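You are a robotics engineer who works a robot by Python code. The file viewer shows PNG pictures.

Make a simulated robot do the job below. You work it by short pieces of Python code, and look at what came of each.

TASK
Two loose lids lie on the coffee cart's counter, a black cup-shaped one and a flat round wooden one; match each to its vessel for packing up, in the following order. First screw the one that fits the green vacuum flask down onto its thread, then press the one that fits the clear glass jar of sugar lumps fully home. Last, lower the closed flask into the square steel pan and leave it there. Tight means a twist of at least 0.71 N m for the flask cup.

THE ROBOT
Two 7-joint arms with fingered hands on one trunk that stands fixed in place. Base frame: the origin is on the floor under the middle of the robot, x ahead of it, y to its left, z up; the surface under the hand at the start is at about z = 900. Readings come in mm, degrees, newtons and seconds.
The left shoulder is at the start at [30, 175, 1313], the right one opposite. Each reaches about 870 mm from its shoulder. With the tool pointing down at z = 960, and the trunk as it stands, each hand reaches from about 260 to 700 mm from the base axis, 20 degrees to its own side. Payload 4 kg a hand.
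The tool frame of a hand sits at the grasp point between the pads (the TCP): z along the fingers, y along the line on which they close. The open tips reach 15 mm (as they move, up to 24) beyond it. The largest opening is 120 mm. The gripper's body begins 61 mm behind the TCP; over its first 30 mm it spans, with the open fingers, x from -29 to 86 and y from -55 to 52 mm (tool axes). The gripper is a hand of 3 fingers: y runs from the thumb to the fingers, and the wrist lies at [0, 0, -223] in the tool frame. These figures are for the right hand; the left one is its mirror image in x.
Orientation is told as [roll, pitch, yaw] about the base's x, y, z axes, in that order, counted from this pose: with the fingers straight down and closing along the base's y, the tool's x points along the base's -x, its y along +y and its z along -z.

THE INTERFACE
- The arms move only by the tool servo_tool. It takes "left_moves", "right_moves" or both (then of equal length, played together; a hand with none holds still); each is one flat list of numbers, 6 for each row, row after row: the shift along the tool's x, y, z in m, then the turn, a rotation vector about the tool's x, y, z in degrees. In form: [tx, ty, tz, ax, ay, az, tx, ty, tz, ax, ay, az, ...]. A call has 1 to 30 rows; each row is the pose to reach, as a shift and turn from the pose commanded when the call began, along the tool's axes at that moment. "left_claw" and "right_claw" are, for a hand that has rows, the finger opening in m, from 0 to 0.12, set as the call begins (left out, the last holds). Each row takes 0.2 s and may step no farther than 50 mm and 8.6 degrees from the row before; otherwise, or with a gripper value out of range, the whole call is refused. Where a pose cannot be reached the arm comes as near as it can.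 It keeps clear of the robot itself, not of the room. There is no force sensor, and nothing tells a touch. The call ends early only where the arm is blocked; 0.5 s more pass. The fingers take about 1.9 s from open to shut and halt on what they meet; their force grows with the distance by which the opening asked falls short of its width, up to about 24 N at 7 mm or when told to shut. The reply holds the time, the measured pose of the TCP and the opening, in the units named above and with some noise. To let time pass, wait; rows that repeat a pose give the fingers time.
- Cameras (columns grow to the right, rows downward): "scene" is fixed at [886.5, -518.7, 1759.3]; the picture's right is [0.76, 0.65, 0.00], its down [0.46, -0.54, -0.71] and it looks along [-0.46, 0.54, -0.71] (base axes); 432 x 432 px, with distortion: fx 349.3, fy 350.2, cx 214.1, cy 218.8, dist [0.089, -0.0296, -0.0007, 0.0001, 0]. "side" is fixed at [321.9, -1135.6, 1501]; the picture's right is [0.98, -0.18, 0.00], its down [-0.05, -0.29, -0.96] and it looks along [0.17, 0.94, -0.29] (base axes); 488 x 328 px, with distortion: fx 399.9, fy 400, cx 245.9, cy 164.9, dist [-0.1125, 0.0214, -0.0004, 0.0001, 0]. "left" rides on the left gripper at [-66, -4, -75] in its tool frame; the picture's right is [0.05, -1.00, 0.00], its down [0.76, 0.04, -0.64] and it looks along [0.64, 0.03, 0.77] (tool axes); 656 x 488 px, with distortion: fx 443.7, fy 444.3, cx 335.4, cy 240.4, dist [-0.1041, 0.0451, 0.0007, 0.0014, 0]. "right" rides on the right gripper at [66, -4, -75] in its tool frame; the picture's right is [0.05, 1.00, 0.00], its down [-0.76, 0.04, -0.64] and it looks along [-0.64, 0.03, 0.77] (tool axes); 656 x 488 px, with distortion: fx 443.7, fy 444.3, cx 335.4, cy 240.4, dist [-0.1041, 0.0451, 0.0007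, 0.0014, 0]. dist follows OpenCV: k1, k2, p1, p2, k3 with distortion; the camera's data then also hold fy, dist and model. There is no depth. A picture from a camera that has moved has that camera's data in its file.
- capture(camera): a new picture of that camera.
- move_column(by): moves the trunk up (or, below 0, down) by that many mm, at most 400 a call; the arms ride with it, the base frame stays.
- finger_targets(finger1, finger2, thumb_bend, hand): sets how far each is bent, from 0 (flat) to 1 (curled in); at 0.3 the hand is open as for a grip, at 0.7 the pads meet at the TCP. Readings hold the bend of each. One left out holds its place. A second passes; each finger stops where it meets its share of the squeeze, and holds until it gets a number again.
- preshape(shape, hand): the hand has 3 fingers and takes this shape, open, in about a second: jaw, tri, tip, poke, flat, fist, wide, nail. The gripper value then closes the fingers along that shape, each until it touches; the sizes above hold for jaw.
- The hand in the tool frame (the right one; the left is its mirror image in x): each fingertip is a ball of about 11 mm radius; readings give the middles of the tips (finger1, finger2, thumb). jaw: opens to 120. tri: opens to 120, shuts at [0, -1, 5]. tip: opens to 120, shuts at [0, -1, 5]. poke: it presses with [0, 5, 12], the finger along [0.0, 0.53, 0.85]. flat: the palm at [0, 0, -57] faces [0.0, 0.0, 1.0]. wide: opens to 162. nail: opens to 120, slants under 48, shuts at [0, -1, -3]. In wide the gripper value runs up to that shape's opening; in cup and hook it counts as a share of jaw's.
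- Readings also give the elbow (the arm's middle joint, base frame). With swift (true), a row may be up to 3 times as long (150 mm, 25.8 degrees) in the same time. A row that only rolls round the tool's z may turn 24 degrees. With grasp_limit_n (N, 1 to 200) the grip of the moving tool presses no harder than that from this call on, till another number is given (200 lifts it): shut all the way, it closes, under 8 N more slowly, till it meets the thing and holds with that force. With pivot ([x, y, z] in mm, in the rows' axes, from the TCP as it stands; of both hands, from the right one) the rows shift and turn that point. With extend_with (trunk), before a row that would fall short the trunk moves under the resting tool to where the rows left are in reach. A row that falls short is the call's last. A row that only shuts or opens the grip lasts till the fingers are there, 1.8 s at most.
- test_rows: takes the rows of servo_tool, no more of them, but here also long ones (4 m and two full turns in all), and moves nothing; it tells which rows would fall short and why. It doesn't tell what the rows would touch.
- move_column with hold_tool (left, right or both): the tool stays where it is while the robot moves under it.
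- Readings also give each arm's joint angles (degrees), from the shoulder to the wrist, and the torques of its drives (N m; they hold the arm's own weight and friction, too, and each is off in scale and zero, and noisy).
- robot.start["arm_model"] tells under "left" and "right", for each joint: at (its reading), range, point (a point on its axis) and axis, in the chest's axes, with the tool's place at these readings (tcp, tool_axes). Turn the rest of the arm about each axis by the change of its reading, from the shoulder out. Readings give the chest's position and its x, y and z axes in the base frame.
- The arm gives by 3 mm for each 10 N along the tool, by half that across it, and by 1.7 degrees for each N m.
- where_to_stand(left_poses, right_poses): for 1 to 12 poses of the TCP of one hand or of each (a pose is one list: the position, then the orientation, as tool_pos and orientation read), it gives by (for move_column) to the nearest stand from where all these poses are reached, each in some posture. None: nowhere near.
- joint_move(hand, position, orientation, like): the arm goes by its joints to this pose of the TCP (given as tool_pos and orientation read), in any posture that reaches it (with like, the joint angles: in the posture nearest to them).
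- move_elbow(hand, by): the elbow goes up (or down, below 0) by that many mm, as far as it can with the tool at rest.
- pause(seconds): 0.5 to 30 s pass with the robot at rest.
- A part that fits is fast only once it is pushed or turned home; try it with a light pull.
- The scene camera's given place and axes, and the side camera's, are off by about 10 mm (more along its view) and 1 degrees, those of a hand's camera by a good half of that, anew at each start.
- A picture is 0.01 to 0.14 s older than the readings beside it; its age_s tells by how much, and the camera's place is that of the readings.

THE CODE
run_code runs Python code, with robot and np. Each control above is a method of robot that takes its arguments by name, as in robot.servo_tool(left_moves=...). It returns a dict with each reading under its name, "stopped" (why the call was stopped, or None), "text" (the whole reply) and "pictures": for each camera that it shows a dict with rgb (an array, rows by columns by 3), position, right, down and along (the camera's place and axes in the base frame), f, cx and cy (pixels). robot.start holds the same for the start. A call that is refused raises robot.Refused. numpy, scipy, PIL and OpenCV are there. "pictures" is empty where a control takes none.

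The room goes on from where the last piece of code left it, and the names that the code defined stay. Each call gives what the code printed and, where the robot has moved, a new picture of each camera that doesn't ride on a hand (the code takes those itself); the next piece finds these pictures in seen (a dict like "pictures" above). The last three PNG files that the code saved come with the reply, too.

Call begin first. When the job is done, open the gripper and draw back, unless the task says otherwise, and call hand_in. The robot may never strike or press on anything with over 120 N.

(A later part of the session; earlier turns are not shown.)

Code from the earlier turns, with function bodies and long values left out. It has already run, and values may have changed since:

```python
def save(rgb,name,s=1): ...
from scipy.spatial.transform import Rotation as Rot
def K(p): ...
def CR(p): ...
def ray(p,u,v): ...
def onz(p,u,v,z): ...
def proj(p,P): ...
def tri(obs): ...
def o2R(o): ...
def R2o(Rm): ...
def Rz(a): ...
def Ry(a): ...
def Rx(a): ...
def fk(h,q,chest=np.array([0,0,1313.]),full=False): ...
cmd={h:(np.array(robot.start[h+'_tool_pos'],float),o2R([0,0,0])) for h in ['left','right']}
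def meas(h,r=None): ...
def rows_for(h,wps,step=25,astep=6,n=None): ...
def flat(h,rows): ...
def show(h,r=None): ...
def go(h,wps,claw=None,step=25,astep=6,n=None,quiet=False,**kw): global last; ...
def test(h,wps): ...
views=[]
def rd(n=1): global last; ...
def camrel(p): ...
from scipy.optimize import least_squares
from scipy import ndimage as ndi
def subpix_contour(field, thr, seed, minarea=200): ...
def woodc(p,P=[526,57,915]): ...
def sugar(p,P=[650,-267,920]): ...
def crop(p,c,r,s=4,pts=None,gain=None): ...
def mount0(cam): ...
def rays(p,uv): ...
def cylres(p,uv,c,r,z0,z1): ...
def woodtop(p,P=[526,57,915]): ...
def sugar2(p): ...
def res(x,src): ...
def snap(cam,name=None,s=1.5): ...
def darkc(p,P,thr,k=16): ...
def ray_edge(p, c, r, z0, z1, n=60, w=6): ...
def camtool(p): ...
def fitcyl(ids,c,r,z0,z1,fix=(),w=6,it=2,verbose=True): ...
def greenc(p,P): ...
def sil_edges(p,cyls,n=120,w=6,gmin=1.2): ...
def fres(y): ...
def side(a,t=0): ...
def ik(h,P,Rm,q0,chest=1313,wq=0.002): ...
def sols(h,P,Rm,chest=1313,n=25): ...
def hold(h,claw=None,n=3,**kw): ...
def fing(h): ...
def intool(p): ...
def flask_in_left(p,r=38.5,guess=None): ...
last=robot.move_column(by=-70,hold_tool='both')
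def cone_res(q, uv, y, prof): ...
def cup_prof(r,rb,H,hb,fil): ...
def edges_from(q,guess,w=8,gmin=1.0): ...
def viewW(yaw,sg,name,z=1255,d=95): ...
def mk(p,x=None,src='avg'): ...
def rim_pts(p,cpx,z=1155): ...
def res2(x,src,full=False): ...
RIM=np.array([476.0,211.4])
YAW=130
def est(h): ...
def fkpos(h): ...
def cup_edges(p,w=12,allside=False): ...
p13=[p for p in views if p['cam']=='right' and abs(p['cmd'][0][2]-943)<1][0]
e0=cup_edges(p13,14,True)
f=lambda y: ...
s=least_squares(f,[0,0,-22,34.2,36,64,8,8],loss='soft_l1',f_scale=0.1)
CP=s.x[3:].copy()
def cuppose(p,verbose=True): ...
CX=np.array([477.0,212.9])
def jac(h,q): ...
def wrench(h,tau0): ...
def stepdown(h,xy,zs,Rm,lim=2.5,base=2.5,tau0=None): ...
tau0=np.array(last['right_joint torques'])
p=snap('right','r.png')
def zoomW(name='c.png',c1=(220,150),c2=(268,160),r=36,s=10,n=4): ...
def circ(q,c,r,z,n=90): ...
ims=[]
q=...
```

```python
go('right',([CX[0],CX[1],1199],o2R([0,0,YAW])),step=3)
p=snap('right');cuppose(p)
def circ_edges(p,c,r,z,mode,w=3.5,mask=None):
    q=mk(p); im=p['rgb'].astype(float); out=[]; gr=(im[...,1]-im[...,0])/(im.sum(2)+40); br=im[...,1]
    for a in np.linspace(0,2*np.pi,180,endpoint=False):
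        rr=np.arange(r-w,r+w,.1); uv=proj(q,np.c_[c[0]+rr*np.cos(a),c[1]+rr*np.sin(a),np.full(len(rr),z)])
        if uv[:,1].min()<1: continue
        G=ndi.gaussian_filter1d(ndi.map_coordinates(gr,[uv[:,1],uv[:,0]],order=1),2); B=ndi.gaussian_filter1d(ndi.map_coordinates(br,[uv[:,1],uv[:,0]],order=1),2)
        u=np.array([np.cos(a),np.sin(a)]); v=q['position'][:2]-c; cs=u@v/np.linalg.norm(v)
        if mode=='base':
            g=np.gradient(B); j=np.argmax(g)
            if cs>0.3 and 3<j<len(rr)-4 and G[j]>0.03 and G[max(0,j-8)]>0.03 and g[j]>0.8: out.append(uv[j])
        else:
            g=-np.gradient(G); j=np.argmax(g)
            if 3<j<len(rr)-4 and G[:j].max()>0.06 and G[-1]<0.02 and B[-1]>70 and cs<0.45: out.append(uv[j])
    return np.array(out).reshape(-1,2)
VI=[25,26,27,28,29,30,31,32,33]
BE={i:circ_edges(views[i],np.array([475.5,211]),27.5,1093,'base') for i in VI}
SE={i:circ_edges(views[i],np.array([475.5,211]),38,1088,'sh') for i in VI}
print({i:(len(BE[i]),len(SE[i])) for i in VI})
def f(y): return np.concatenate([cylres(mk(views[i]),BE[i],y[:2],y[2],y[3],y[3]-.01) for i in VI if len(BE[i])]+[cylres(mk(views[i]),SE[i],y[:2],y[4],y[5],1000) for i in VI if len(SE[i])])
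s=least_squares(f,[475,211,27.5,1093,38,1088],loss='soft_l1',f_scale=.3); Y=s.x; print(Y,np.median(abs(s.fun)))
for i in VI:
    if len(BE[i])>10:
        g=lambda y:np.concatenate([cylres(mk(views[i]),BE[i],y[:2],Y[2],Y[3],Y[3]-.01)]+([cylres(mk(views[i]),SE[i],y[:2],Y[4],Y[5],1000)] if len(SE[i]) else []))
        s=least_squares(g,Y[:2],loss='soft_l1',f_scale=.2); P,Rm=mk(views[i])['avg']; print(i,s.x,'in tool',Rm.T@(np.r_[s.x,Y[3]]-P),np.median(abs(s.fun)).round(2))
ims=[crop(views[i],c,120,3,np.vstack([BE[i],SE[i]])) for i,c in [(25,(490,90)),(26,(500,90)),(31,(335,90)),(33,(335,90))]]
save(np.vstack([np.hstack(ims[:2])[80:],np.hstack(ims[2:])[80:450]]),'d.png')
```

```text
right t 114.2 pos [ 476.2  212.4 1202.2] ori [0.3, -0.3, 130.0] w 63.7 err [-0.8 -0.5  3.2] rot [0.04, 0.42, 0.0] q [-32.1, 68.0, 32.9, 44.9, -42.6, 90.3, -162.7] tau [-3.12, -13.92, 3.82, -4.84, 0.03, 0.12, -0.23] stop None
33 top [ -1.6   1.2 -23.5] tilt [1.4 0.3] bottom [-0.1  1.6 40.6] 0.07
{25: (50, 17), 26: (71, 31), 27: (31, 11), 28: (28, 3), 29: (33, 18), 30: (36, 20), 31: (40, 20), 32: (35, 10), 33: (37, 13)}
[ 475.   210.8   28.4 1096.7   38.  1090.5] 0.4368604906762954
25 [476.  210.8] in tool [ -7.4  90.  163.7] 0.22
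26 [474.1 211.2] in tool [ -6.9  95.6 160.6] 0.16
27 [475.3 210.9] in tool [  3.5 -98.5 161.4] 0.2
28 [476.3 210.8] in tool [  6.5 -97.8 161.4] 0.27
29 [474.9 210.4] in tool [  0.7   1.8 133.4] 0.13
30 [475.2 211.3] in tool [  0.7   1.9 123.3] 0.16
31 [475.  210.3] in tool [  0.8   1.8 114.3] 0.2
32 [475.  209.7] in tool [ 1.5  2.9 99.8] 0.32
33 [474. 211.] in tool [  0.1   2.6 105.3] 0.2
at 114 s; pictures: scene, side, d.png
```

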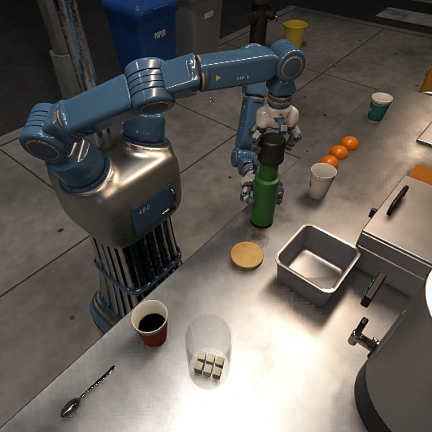

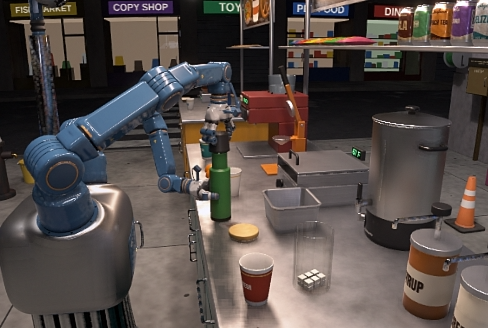

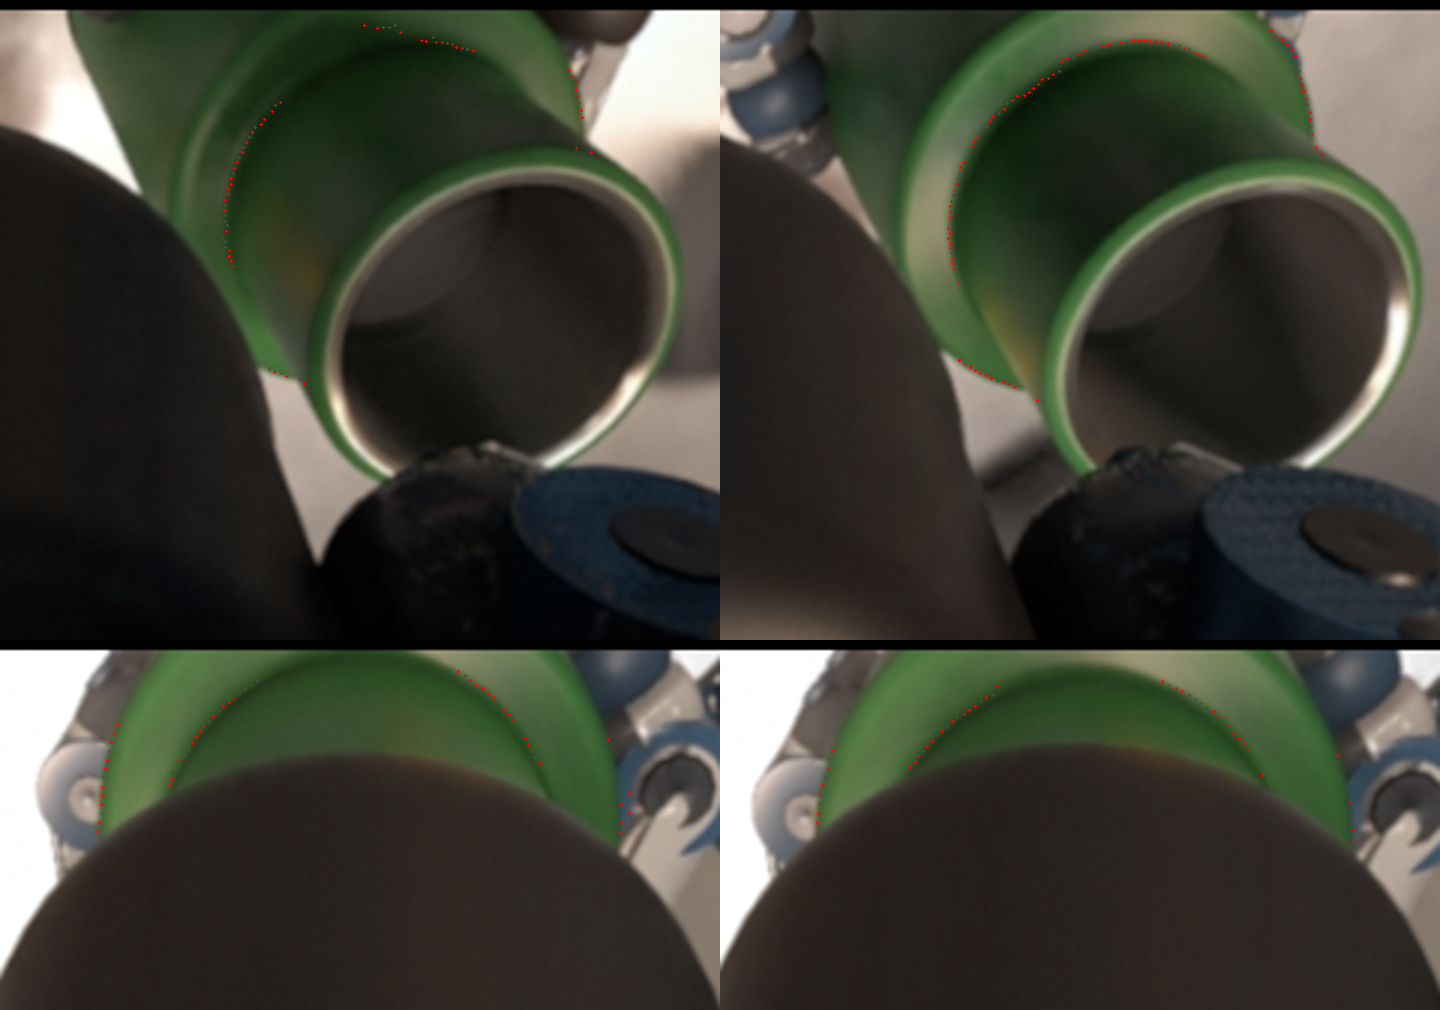

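```python
CX=np.array([477.1,210.6])
go('right',([CX[0],CX[1],1198],o2R([0,0,YAW])),step=3)
def neck_in_tool(p,c=(475,211)):
    b=circ_edges(p,np.array(c,float),28.4,1096.7,'base');sh=circ_edges(p,np.array(c,float),38,1090.5,'sh'); q=mk(p)
    g=lambda y:np.concatenate(([cylres(q,b,y[:2],Y[2],Y[3],Y[3]-.01)] if len(b) else [])+([cylres(q,sh,y[:2],Y[4],Y[5],1000)] if len(sh) else [])+[(y-np.array(c))*0.01])
    s=least_squares(g,np.array(c,float),loss='soft_l1',f_scale=.2); P,Rm=q['avg']; print('neck',s.x,'in tool',Rm.T@(np.r_[s.x,Y[3]]-P),len(b),len(sh))
p=snap('right');cuppose(p);neck_in_tool(p)
stepdown('right',CX,[1194,1191,1188,1185,1181,1176],o2R([0,0,YAW]),base=3.5,tau0=tau0)
p=snap('right','r.png');cuppose(p);neck_in_tool(p)
zoomW()
```

```text
right t 114.6 pos [ 476.   210.3 1201.3] ori [0.1, -0.2, 130.0] w 63.7 err [-1.1 -0.3  3.3] rot [0.09, 0.21, 0.0] q [-31.6, 67.4, 32.9, 46.3, -42.5, 89.6, -162.4] tau [-2.74, -14.25, 4.72, -4.7, 0.08, -0.01, -0.16] stop None
34 top [ -1.4   1.2 -23.5] tilt [1.2 0.4] bottom [-0.1  1.6 40.6] 0.07
neck [474.4 210.3] in tool [ -1.8   0.9 105.2] 49 10
1194 err [ 1.5 -0.3  1.8] fk [-0.7 -1.4  2.4] rot [0.  0.3 0. ] tau [-2.97, -13.65, 4.76, -4.76, 0.05, 0.11, -0.27] F [6.6 6.4 2.3] L [477.7, 208.7, 1005.6]
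1191 err [ 0.1 -0.8  1.4] fk [-0.6 -1.4  1.9] rot [0.  0.3 0. ] tau [-3.1, -14.15, 4.27, -4.67, 0.06, -0.03, -0.18] F [4.1 4.2 1.6] L [477.7, 208.7, 1005.5]
1188 err [-0.8 -0.1  1.6] fk [-1.2 -1.7  2. ] rot [0.  0.3 0. ] tau [-2.85, -14.34, 4.49, -4.34, 0.1, -0.05, -0.18] F [0.4 0.5 0.4] L [477.7, 208.7, 1005.6]
1185 err [ 0.  -0.4  2.1] fk [-1.5 -0.4  1.9] rot [0.  0.3 0. ] tau [-2.84, -13.88, 4.37, -4.39, 0.0, -0.01, -0.18] F [2.4 2.5 0.4] L [477.7, 208.7, 1005.5]
1181 err [1.3 0.5 1.9] fk [-0.2 -1.   2.4] rot [0.  0.3 0. ] tau [-2.83, -13.93, 4.41, -4.37, 0.01, -0.01, -0.23] F [2.2 2.2 0.4] L [477.7, 208.7, 1005.5]
1176 err [ 1.5 -0.6  2.7] fk [-0.  -1.9  2.1] rot [0.  0.3 0. ] tau [-2.71, -14.46, 4.56, -4.32, 0.06, 0.0, -0.16] F [-0.2 -0.3  0.4] L [477.8, 208.7, 1005.5]
35 top [  1.7   1.5 -23.4] tilt [-2.7 -0.1] bottom [-1.4  1.3 40.7] 0.16
neck [475.4 210.1] in tool [-2.1  2.1 81.7] 11 3
at 119 s; pictures: scene, side, r.png, c.png
```

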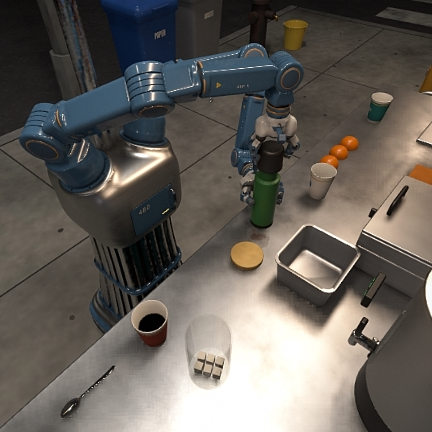

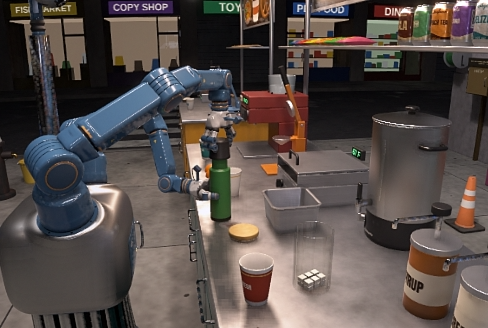

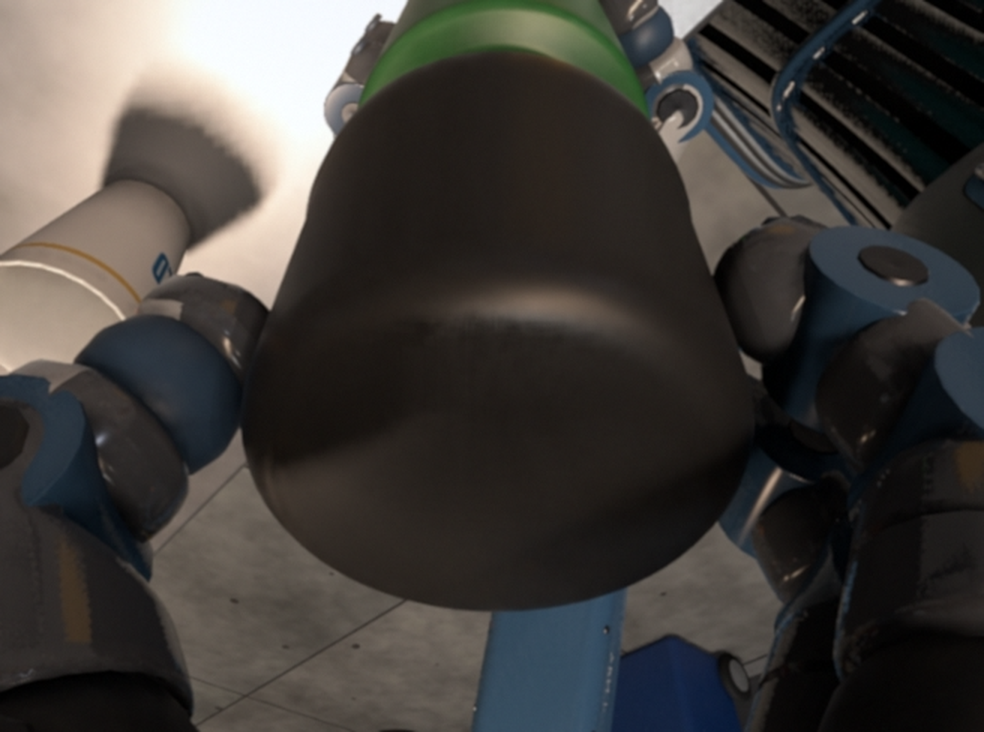

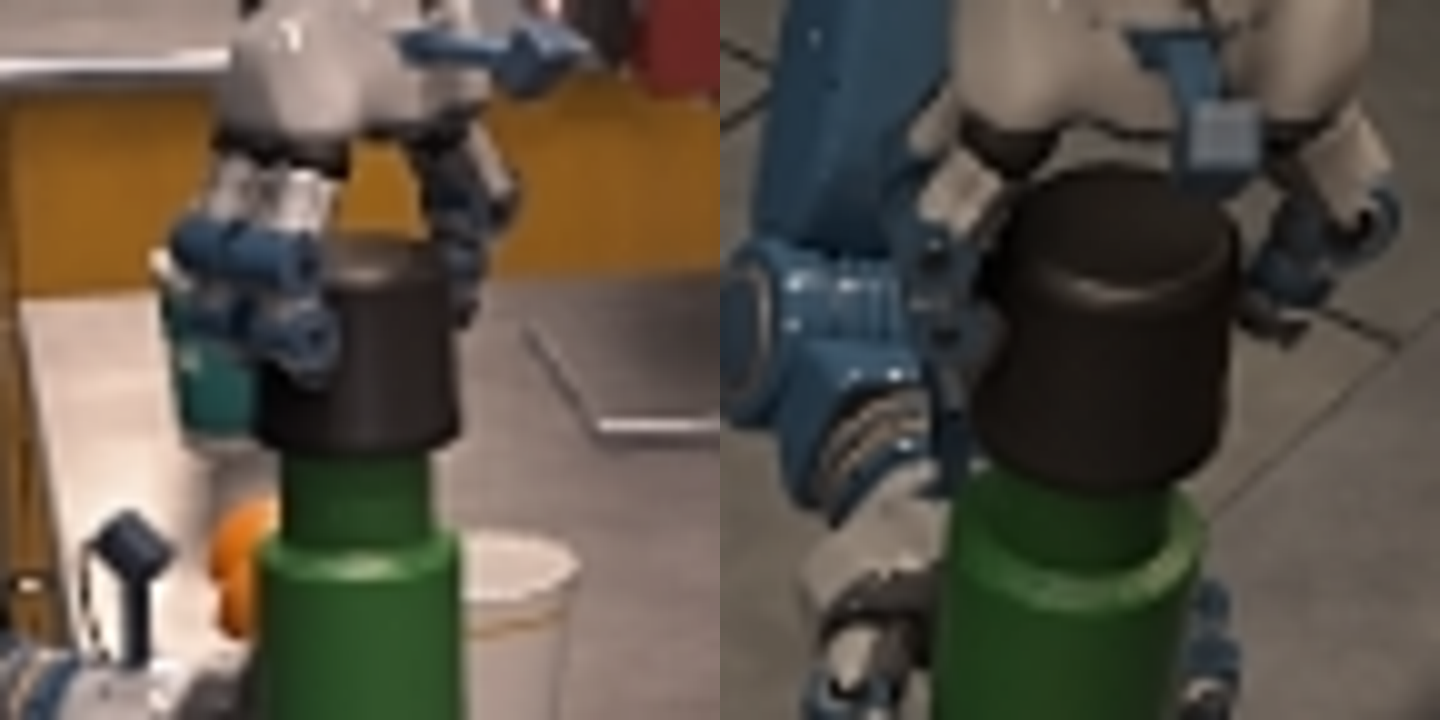

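```python
CX=np.array([476.6,211.2])
stepdown('right',CX,[1170,1164,1158,1153,1149,1145,1142,1139,1136,1133,1130,1127],o2R([0,0,YAW]),base=2.3,lim=2.2,tau0=tau0)
p=snap('right','r.png');cuppose(p)
zoomW(c1=(220,160),c2=(268,168))
```

```text
1170 err [ 2.2 -1.6  3.4] fk [ 1.1 -2.8  2.6] rot [0.  0.3 0. ] tau [-2.86, -14.21, 4.46, -4.87, 0.05, -0.01, -0.18] F [4.7 4.3 1.7] L [477.8, 208.7, 1005.5]
1164 err [ 0.5 -0.3  1.9] fk [-1.3 -1.8  1.2] rot [0.1 0.2 0. ] tau [-2.58, -14.09, 4.97, -4.62, 0.06, -0.01, -0.15] F [2.4 2.1 0.9] L [477.7, 208.7, 1005.6]
1158 err [ 0.3 -0.3  2.6] fk [-0.1 -1.6  3.1] rot [0.  0.3 0. ] tau [-3.04, -13.93, 4.95, -4.45, 0.06, -0.09, -0.15] F [1.9 2.7 0.6] L [477.8, 208.8, 1005.5]
1153 err [ 0.3 -0.7  2.8] fk [-0.9 -1.3  3.1] rot [0.  0.3 0. ] tau [-2.88, -14.19, 4.79, -4.48, 0.04, -0.04, -0.18] F [1.5 1.8 0.7] L [477.8, 208.7, 1005.5]
1149 err [ 0.6 -0.1  2.1] fk [-0.8 -2.   2.3] rot [0.1 0.2 0. ] tau [-2.94, -13.97, 5.03, -4.09, 0.08, -0.01, -0.19] F [-0.5  0.3  0. ] L [477.8, 208.7, 1005.5]
1145 err [-0.3 -0.3  3.9] fk [-0.9 -2.5  2.5] rot [0.1 0.2 0. ] tau [-2.96, -13.23, 3.97, -4.57, -0.1, 0.11, -0.24] F [5.8 5.8 0.1] L [477.7, 208.7, 1005.6]
1142 err [-0.7 -0.2  6.6] fk [-1.4 -2.1  5.7] rot [0.1 0.2 0. ] tau [-2.27, -11.64, 3.5, -3.12, 0.01, 0.19, -0.17] F [ 0.3  0.7 -4.2] L [477.6, 208.7, 1005.5]
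contact
36 top [  1.4   1.4 -23.7] tilt [-2.3  0. ] bottom [-1.1  1.4 40.5] 0.16
at 124 s; pictures: scene, side, r.png, c.png
```

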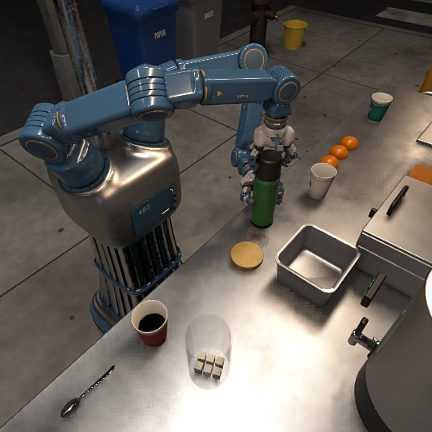

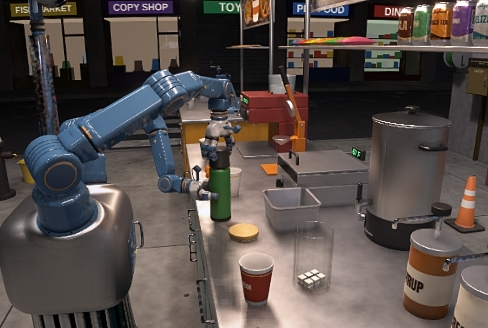

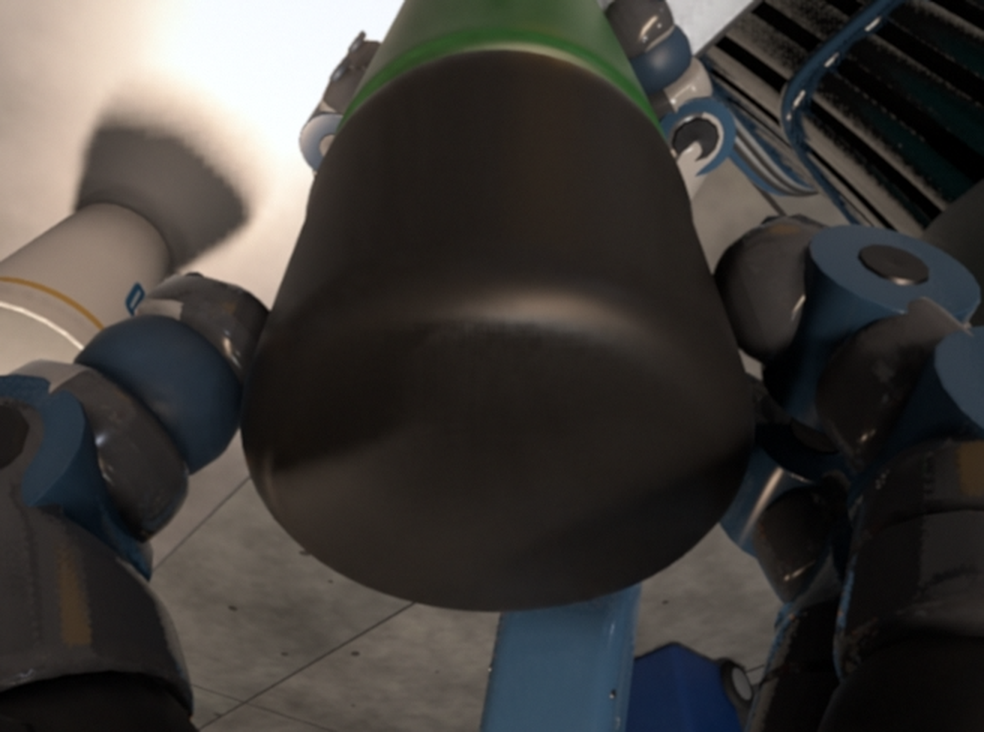

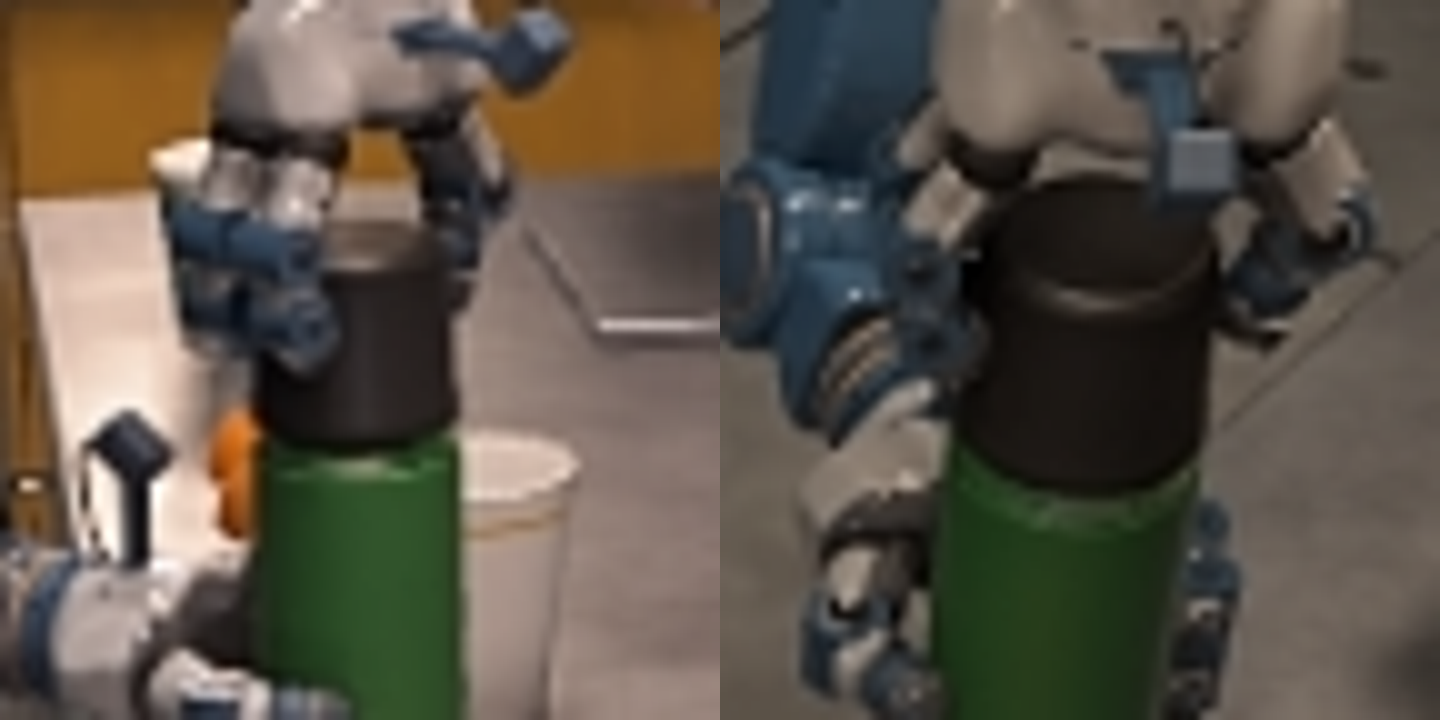

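```python
AX=np.array([475.4,210.7]); coff=np.array([-0.4,1.2,0])
yaw=130.; zc=1142.
def pose_at(yaw,z): 
    Rm=o2R([0,0,yaw]); return (np.r_[AX-(Rm@coff)[:2],z],Rm)
log=[]
def report():
    P,Rr=meas('right');f=fkpos('right');Pl,Rl=meas('left')
    rot=Rot.from_matrix(Rr@cmd['right'][1].T).as_rotvec(degrees=True); rl=Rot.from_matrix(Rl@cmd['left'][1].T).as_rotvec(degrees=True)
    t7=last['right_joint torques'][6]
    print(f"yaw {yaw:.0f} zc {zc:.1f} P",P,'fkz %.1f'%f[2],'rot',rot,'t7',t7,'q7',last['right_joint angles'][6],'w',last['right_width'],'tipx',[round(t[0],1) for t in last['right_fingertips']],'| L',Pl,rl,last['left_width'],last['left_joint torques'][4:])
    return t7,rot[2]
def turn(d,dz=0,astep=8):
    global yaw,zc
    k=max(1,int(np.ceil(abs(d)/astep))); w=[pose_at(yaw+d*i/k,zc+dz*i/k) for i in range(1,k+1)]
    ok=go('right',w,n=1,quiet=True); yaw+=d; zc+=dz; return ok
for i in range(7):
    ok=turn(-20,-0.15); t7,rz=report()
    if not ok or abs(t7+0.19)>0.45: break
p=snap('right','r.png')
```

```text
yaw 110 zc 1141.8 P [ 476.9  209.8 1147.9] fkz 1146.8 rot [0.2 0.2 0. ] t7 -0.06 q7 -141.0 w 63.5 tipx [16.6, -15.0, 0.3] | L [ 477.7  208.9 1005.5] [-0.1  0.1  0.1] 65.2 [-0.84, 0.88, 0.07]
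yaw 90 zc 1141.7 P [ 476.6  209.6 1147.7] fkz 1146.6 rot [-0.1  0.1  0.4] t7 -0.13 q7 -122.5 w 63.5 tipx [16.6, -15.0, 0.3] | L [ 477.7  208.9 1005.6] [-0.2  0.2 -0. ] 65.1 [-1.07, 0.85, 0.01]
yaw 70 zc 1141.5 P [ 476.4  209.8 1147.5] fkz 1146.3 rot [0.  0.  0.2] t7 -0.07 q7 -103.4 w 63.5 tipx [16.6, -15.0, 0.3] | L [ 477.8  209.1 1005.8] [-0.3  0.3 -0. ] 65.1 [-1.21, 0.78, -0.02]
yaw 50 zc 1141.4 P [ 474.8  209.1 1147. ] fkz 1146.1 rot [0.3 0.2 0.3] t7 -0.1 q7 -85.0 w 63.5 tipx [16.6, -15.0, 0.3] | L [ 478.3  208.7 1004.7] [-0.1  0.1 -0.1] 65.1 [-1.27, 0.78, -0.01]
yaw 30 zc 1141.2 P [ 474.4  208.2 1145.9] fkz 1146.0 rot [0.2 0.1 0.5] t7 -0.11 q7 -66.2 w 63.5 tipx [16.6, -15.0, 0.3] | L [ 478.3  208.7 1004.7] [-0.2  0.2  0. ] 65.1 [-1.09, 0.79, -0.04]
yaw 10 zc 1141.1 P [ 473.8  209.6 1146.2] fkz 1147.2 rot [0.  0.  0.2] t7 -0.09 q7 -46.6 w 63.5 tipx [15.0, -15.0, 0.3] | L [ 478.3  208.8 1004.7] [-0.3  0.3  0.1] 65.1 [-1.29, 0.73, 0.01]
yaw -10 zc 1140.9 P [ 474.   208.8 1147. ] fkz 1147.5 rot [ 0.2 -0.   0.5] t7 -0.09 q7 -28.4 w 63.5 tipx [15.0, -15.8, 0.3] | L [ 478.5  208.3 1004.7] [-0.2  0.2 -0.1] 65.2 [-0.98, 0.87, 0.01]
at 131 s; pictures: scene, side, r.png
```

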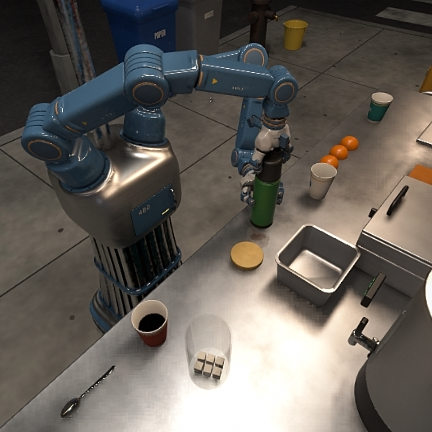

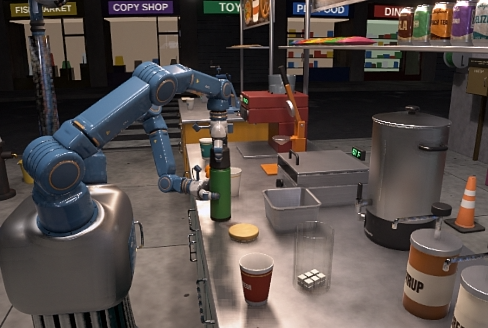

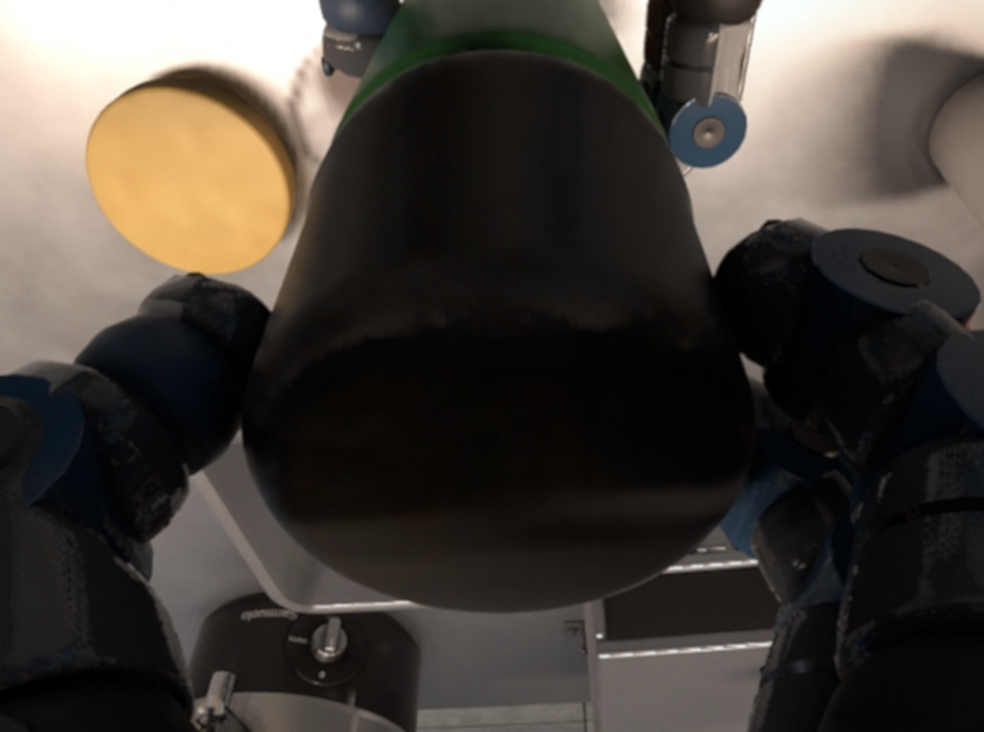

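```python
for i in range(13):
    ok=turn(-15,-0.15); t7,rz=report()
    if not ok or abs(t7+0.19)>0.4 or last['right_joint angles'][6]>152: break
p=snap('right','r.png')
```

```text
yaw -25 zc 1140.8 P [ 474.1  209.3 1146. ] fkz 1146.7 rot [ 0.1  0.  -0. ] t7 -0.11 q7 -14.2 w 63.5 tipx [15.0, -15.8, 0.3] | L [ 478.5  208.2 1004.6] [-0.2  0.2 -0.3] 65.2 [-1.0, 0.86, -0.06]
yaw -40 zc 1140.6 P [ 473.9  209.8 1145.7] fkz 1147.4 rot [0.1 0.2 0.2] t7 -0.03 q7 -0.5 w 63.5 tipx [15.0, -15.8, 0.3] | L [ 477.9  207.5 1005.6] [-0.2  0.2 -0. ] 65.2 [-0.99, 0.95, -0.03]
yaw -55 zc 1140.5 P [ 472.8  210.2 1145.6] fkz 1147.1 rot [0.1 0.2 0.1] t7 -0.11 q7 13.3 w 63.5 tipx [15.0, -15.8, 0.3] | L [ 477.9  207.4 1005.6] [-0.2  0.3  0.2] 65.2 [-0.87, 0.94, 0.0]
yaw -70 zc 1140.3 P [ 473.7  211.7 1145.6] fkz 1146.1 rot [0.  0.  0.4] t7 -0.05 q7 26.9 w 63.5 tipx [15.0, -15.8, 0.3] | L [ 477.5  207.6 1005.5] [-0.3  0.3 -0.1] 65.2 [-0.57, 0.97, 0.03]
yaw -85 zc 1140.2 P [ 473.8  211.7 1145.4] fkz 1146.2 rot [0.5 0.1 0. ] t7 -0.09 q7 40.7 w 63.5 tipx [15.0, -15.8, 0.3] | L [ 477.4  207.5 1005.4] [-0.2  0.3 -0.1] 65.2 [-0.18, 0.99, -0.02]
yaw -100 zc 1140.0 P [ 473.9  211.3 1145.2] fkz 1146.5 rot [0.3 0.  0.1] t7 -0.07 q7 54.3 w 63.5 tipx [15.0, -14.9, 0.3] | L [ 477.1  207.  1004.7] [-0.1  0.1 -0. ] 65.2 [0.13, 0.95, -0.01]
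yaw -115 zc 1139.9 P [ 473.8  211.3 1145.2] fkz 1146.1 rot [0.2 0.  0.5] t7 -0.17 q7 67.8 w 63.5 tipx [15.0, -14.9, 0.3] | L [ 477.1  207.5 1004.6] [-0.2  0.2 -0.1] 65.2 [-0.17, 1.03, -0.05]
yaw -130 zc 1139.7 P [ 476.   213.8 1144.8] fkz 1146.1 rot [0.3 0.2 0.1] t7 -0.08 q7 81.6 w 63.5 tipx [15.0, -14.9, 0.3] | L [ 477.3  207.5 1004.7] [-0.1  0.2 -0. ] 65.2 [-0.5, 0.92, 0.09]
yaw -145 zc 1139.6 P [ 476.2  213.6 1144.6] fkz 1145.4 rot [ 0.3 -0.1  0.6] t7 -0.13 q7 94.8 w 63.5 tipx [15.0, -14.9, 0.3] | L [ 477.2  207.5 1004.7] [-0.1  0.1  0.1] 65.2 [-0.2, 0.91, 0.02]
yaw -160 zc 1139.4 P [ 476.5  213.7 1144.4] fkz 1145.8 rot [ 0.3 -0.2  0.1] t7 -0.08 q7 109.0 w 63.5 tipx [15.0, -14.9, 0.3] | L [ 476.8  207.7 1004. ] [-0.1  0.2  0. ] 65.1 [-0.32, 0.91, 0.02]
yaw -175 zc 1139.3 P [ 475.1  212.9 1144.1] fkz 1145.9 rot [ 0.2 -0.1  0.3] t7 -0.12 q7 122.3 w 63.5 tipx [15.0, -15.9, 0.3] | L [ 476.8  207.8 1004. ] [-0.1  0.1  0.1] 65.1 [-0.6, 0.85, 0.07]
yaw -190 zc 1139.1 P [ 475.3  212.4 1143.8] fkz 1145.0 rot [0.  0.1 0.2] t7 -0.16 q7 136.1 w 63.5 tipx [15.0, -14.5, 0.3] | L [ 476.8  207.7 1004.1] [-0.1  0.2 -0.1] 65.0 [-0.72, 0.88, 0.02]
yaw -205 zc 1139.0 P [ 476.   211.9 1143. ] fkz 1144.7 rot [ 0.1 -0.   0.1] t7 -0.01 q7 149.8 w 63.9 tipx [15.0, -14.5, 0.3] | L [ 476.9  207.8 1004. ] [-0.1  0.1 -0. ] 64.6 [-0.76, 0.81, 0.06]
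at 141 s; pictures: scene, side, r.png
```

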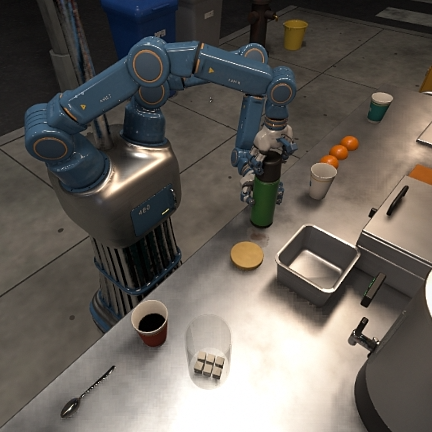

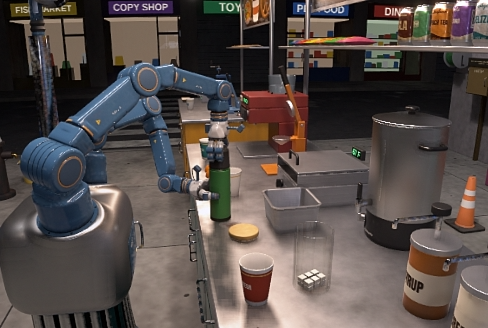

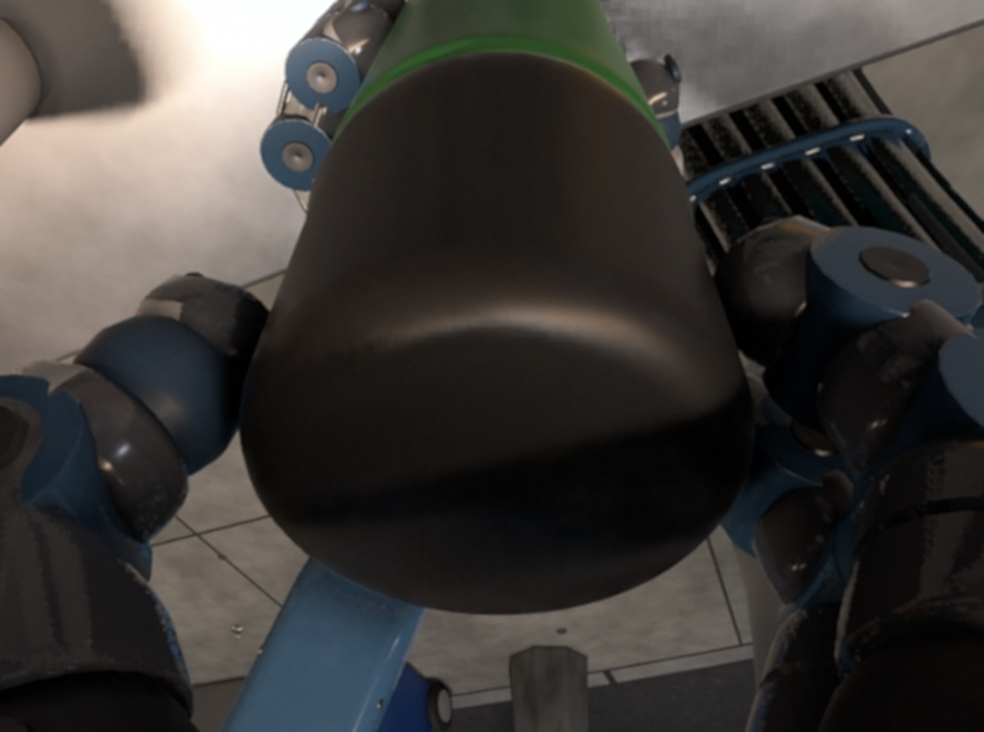

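```python
zc=1141.; go('right',pose_at(yaw,zc),quiet=True)
hold('right',92,n=5); fing('right')
zoomW('c.png',c1=(220,160),c2=(268,168))
zc=1139.
turn(225,0,astep=15); report()
p=snap('right','r.png')
q=intool(p); e1=cup_edges(p,14,True)
s=least_squares(lambda y:cone_res(q,e1,[y[0],y[1],0,0,y[2]],cup_prof(*CP)),[0,0,-22],loss='soft_l1',f_scale=0.1); print('cup in tool',s.x,np.median(abs(s.fun)))
```

```text
right t 143.4 pos [ 476.4  211.9 1142.7] ori [-0.1, 0.0, 154.9] w 91.1 err [0.1 0.3 1.7] rot [0.09, -0.04, -0.1] q [-54.7, 68.7, -29.6, 54.0, 12.6, 74.3, 150.0] tau [-2.19, -13.72, -0.58, -6.05, 0.02, 0.01, -0.18] stop None
right w 91.1 bend [0.39, 0.39, 0.4] tips [[15.6, 55.6, 4.8], [-15.1, 56.5, 4.6], [-0.4, -57.5, 2.2]]
Traceback (most recent call last):
  File "code37", line 6, in <module>
    turn(225,0,astep=15); report()
    ~~~~^^^^^^^^^^^^^^^^
  File "code35", line 16, in turn
    ok=go('right',w,n=1,quiet=True); yaw+=d; zc+=dz; return ok
  File "code3", line 50, in go
    last=robot.servo_tool(**a,**kw)
Refused: row 1 steps farther than a row can; nothing moved
at 143 s; pictures: scene, side, c.png
```

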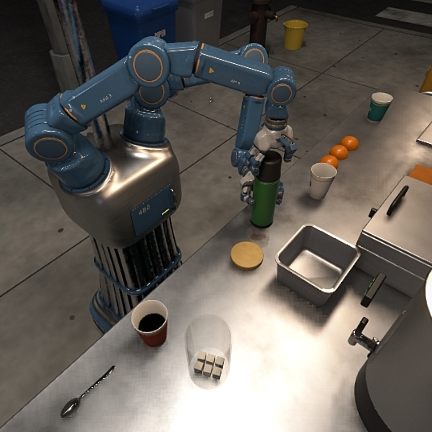

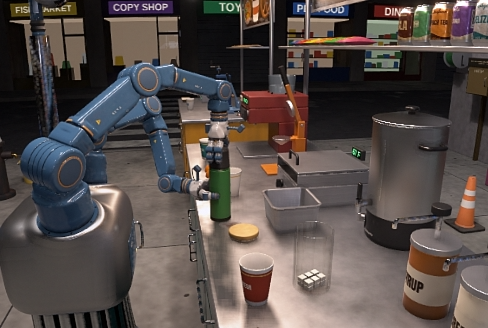

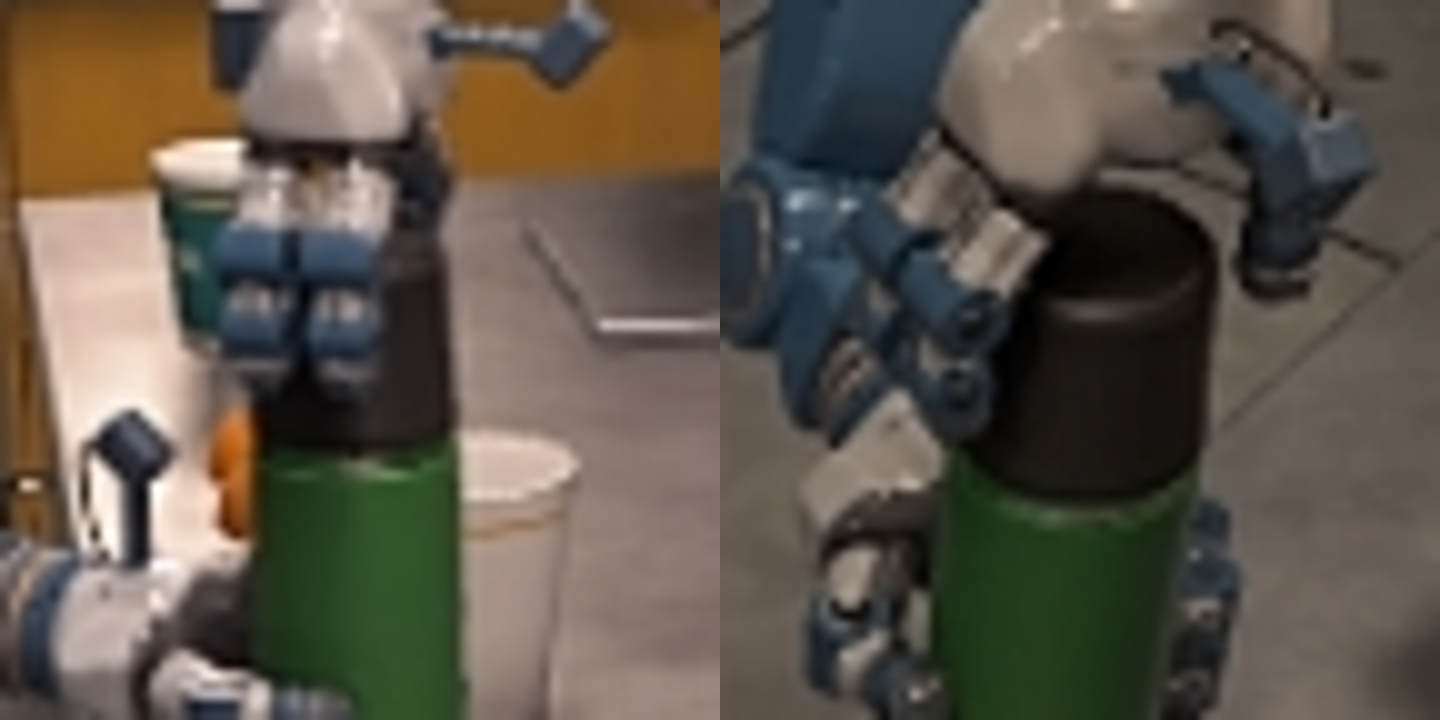

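```python
zc=1139.
turn(150,0); turn(150,0); report()
p=snap('right','r.png')
def cup_open(p):
    q=intool(p); e1=cup_edges(p,14,True)
    s=least_squares(lambda y:cone_res(q,e1,[y[0],y[1],0,0,y[2]],cup_prof(*CP)),[0,0,-22],loss='soft_l1',f_scale=0.1); print('cup in tool',s.x,np.median(abs(s.fun))); return s.x
cup_open(p)
```

```text
yaw 95 zc 1139.0 P [ 476.1  209.8 1140.5] fkz 1142.1 rot [-0.   0.2  0. ] t7 -0.13 q7 -126.3 w 91.1 tipx [15.6, -15.1, -0.4] | L [ 477.1  207.6 1004. ] [-0.2  0.2  0.3] 64.2 [-0.29, 0.77, 0.0]
cup in tool [ -0.5   2.8 -27. ] 0.24140596971553308
at 152 s; pictures: scene, side, r.png
```

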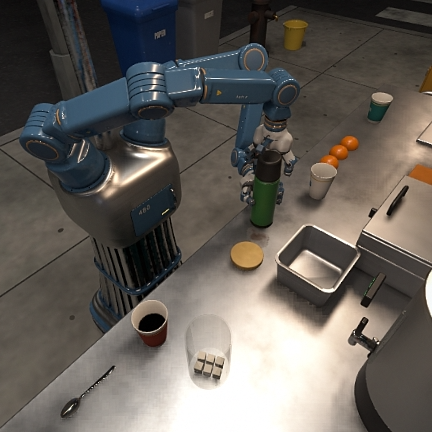

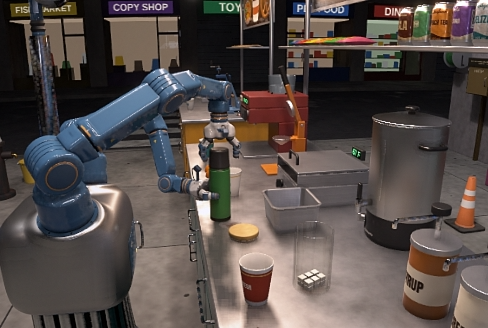

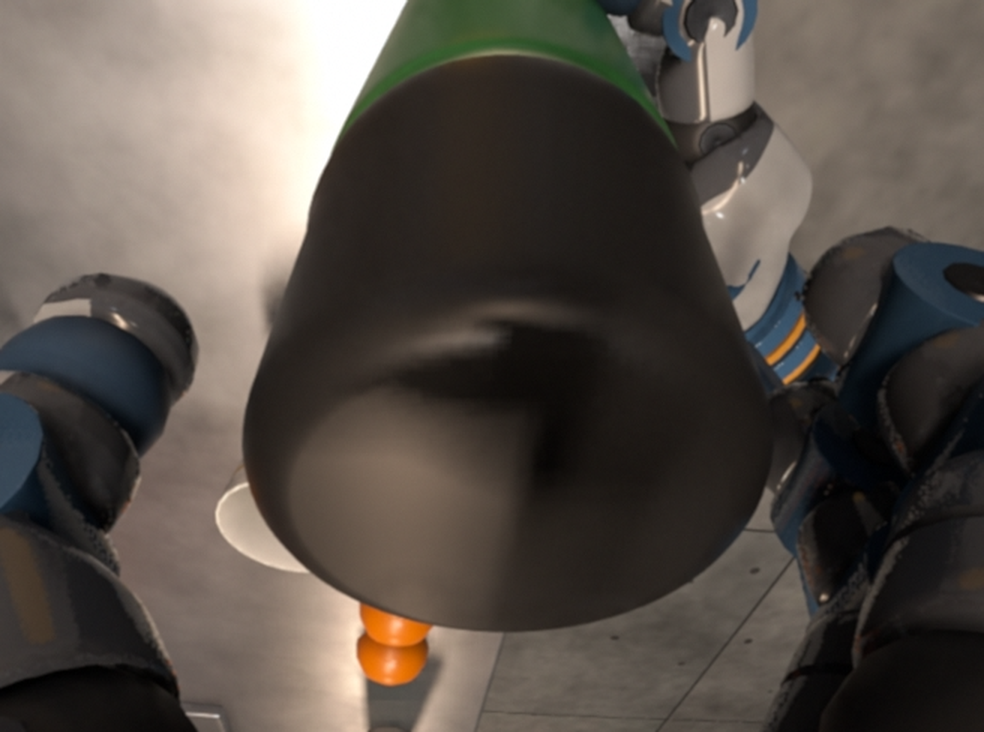

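```python
p=snap('left'); flask_in_left(p,guess=([(15,200),(325,725)],[(945,15),(703,725)])); fing('left')
AX=AX+np.array([-0.8,-0.2]); go('right',pose_at(yaw,zc),quiet=True)
hold('right',0,n=6,grasp_limit_n=8); hold('right',0,n=4,grasp_limit_n=200); fing('right')
T0=np.mean([r['right_joint torques'][6] for r in rd(3)]); print('t7 zero',T0)
zc-=1
for i in range(24):
    ok=turn(-10,-0.12,astep=5); t7,rz=report()
    if not ok or abs(t7+0.19)>0.35 or last['right_joint angles'][6]>152: break
p=snap('right','r.png')
```

```text
y,z [  1.9 -10.5] tilt deg [-0.9 -1. ] res 0.06 16
left w 64.2 bend [0.49, 0.48, 0.49] tips [[-15.2, 43.3, 4.0], [15.6, 42.5, 3.8], [-0.3, -43.4, 2.8]]
right t 154.6 pos [ 475.8  209.9 1140.3] ori [0.3, 0.0, 94.7] w 64.8 err [-0.  -0.3  1.3] rot [-0.03, 0.3, -0.3] q [-30.8, 68.1, 26.5, 54.4, -39.2, 79.7, -126.1] tau [-2.89, -14.24, 4.39, -5.4, -0.16, -0.07, -0.16] stop None
right t 155.5 pos [ 475.8  209.9 1140.1] ori [0.3, 0.0, 94.7] w 63.0 err [-0.  -0.3  1.1] rot [-0.03, 0.3, -0.3] q [-30.7, 68.2, 26.6, 54.4, -39.1, 79.8, -126.1] tau [-2.73, -14.11, 4.41, -5.79, -0.17, -0.07, -0.21] stop None
right w 63.0 bend [0.49, 0.48, 0.49] tips [[15.3, 41.1, 5.5], [-16.3, 43.7, 5.7], [0.0, -42.7, 2.6]]
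t7 zero -0.22333333333333336
yaw 85 zc 1137.9 P [ 476.1  209.7 1140. ] fkz 1141.9 rot [0.1 0.3 0.6] t7 0.14 q7 -117.6 w 63.0 tipx [17.4, -14.5, 0.0] | L [ 479.1  206.5 1004.1] [-0.1  0.2 -0.4] 64.1 [-0.22, 0.79, 0.1]
yaw 75 zc 1137.8 P [ 475.9  209.9 1139.8] fkz 1141.6 rot [0.  0.4 1.2] t7 0.4 q7 -108.6 w 63.0 tipx [17.4, -13.5, 0.0] | L [ 479.5  206.1 1004.3] [-0.1  0.1 -0.8] 63.4 [0.17, 0.83, 0.12]
at 159 s; pictures: scene, side, r.png
```

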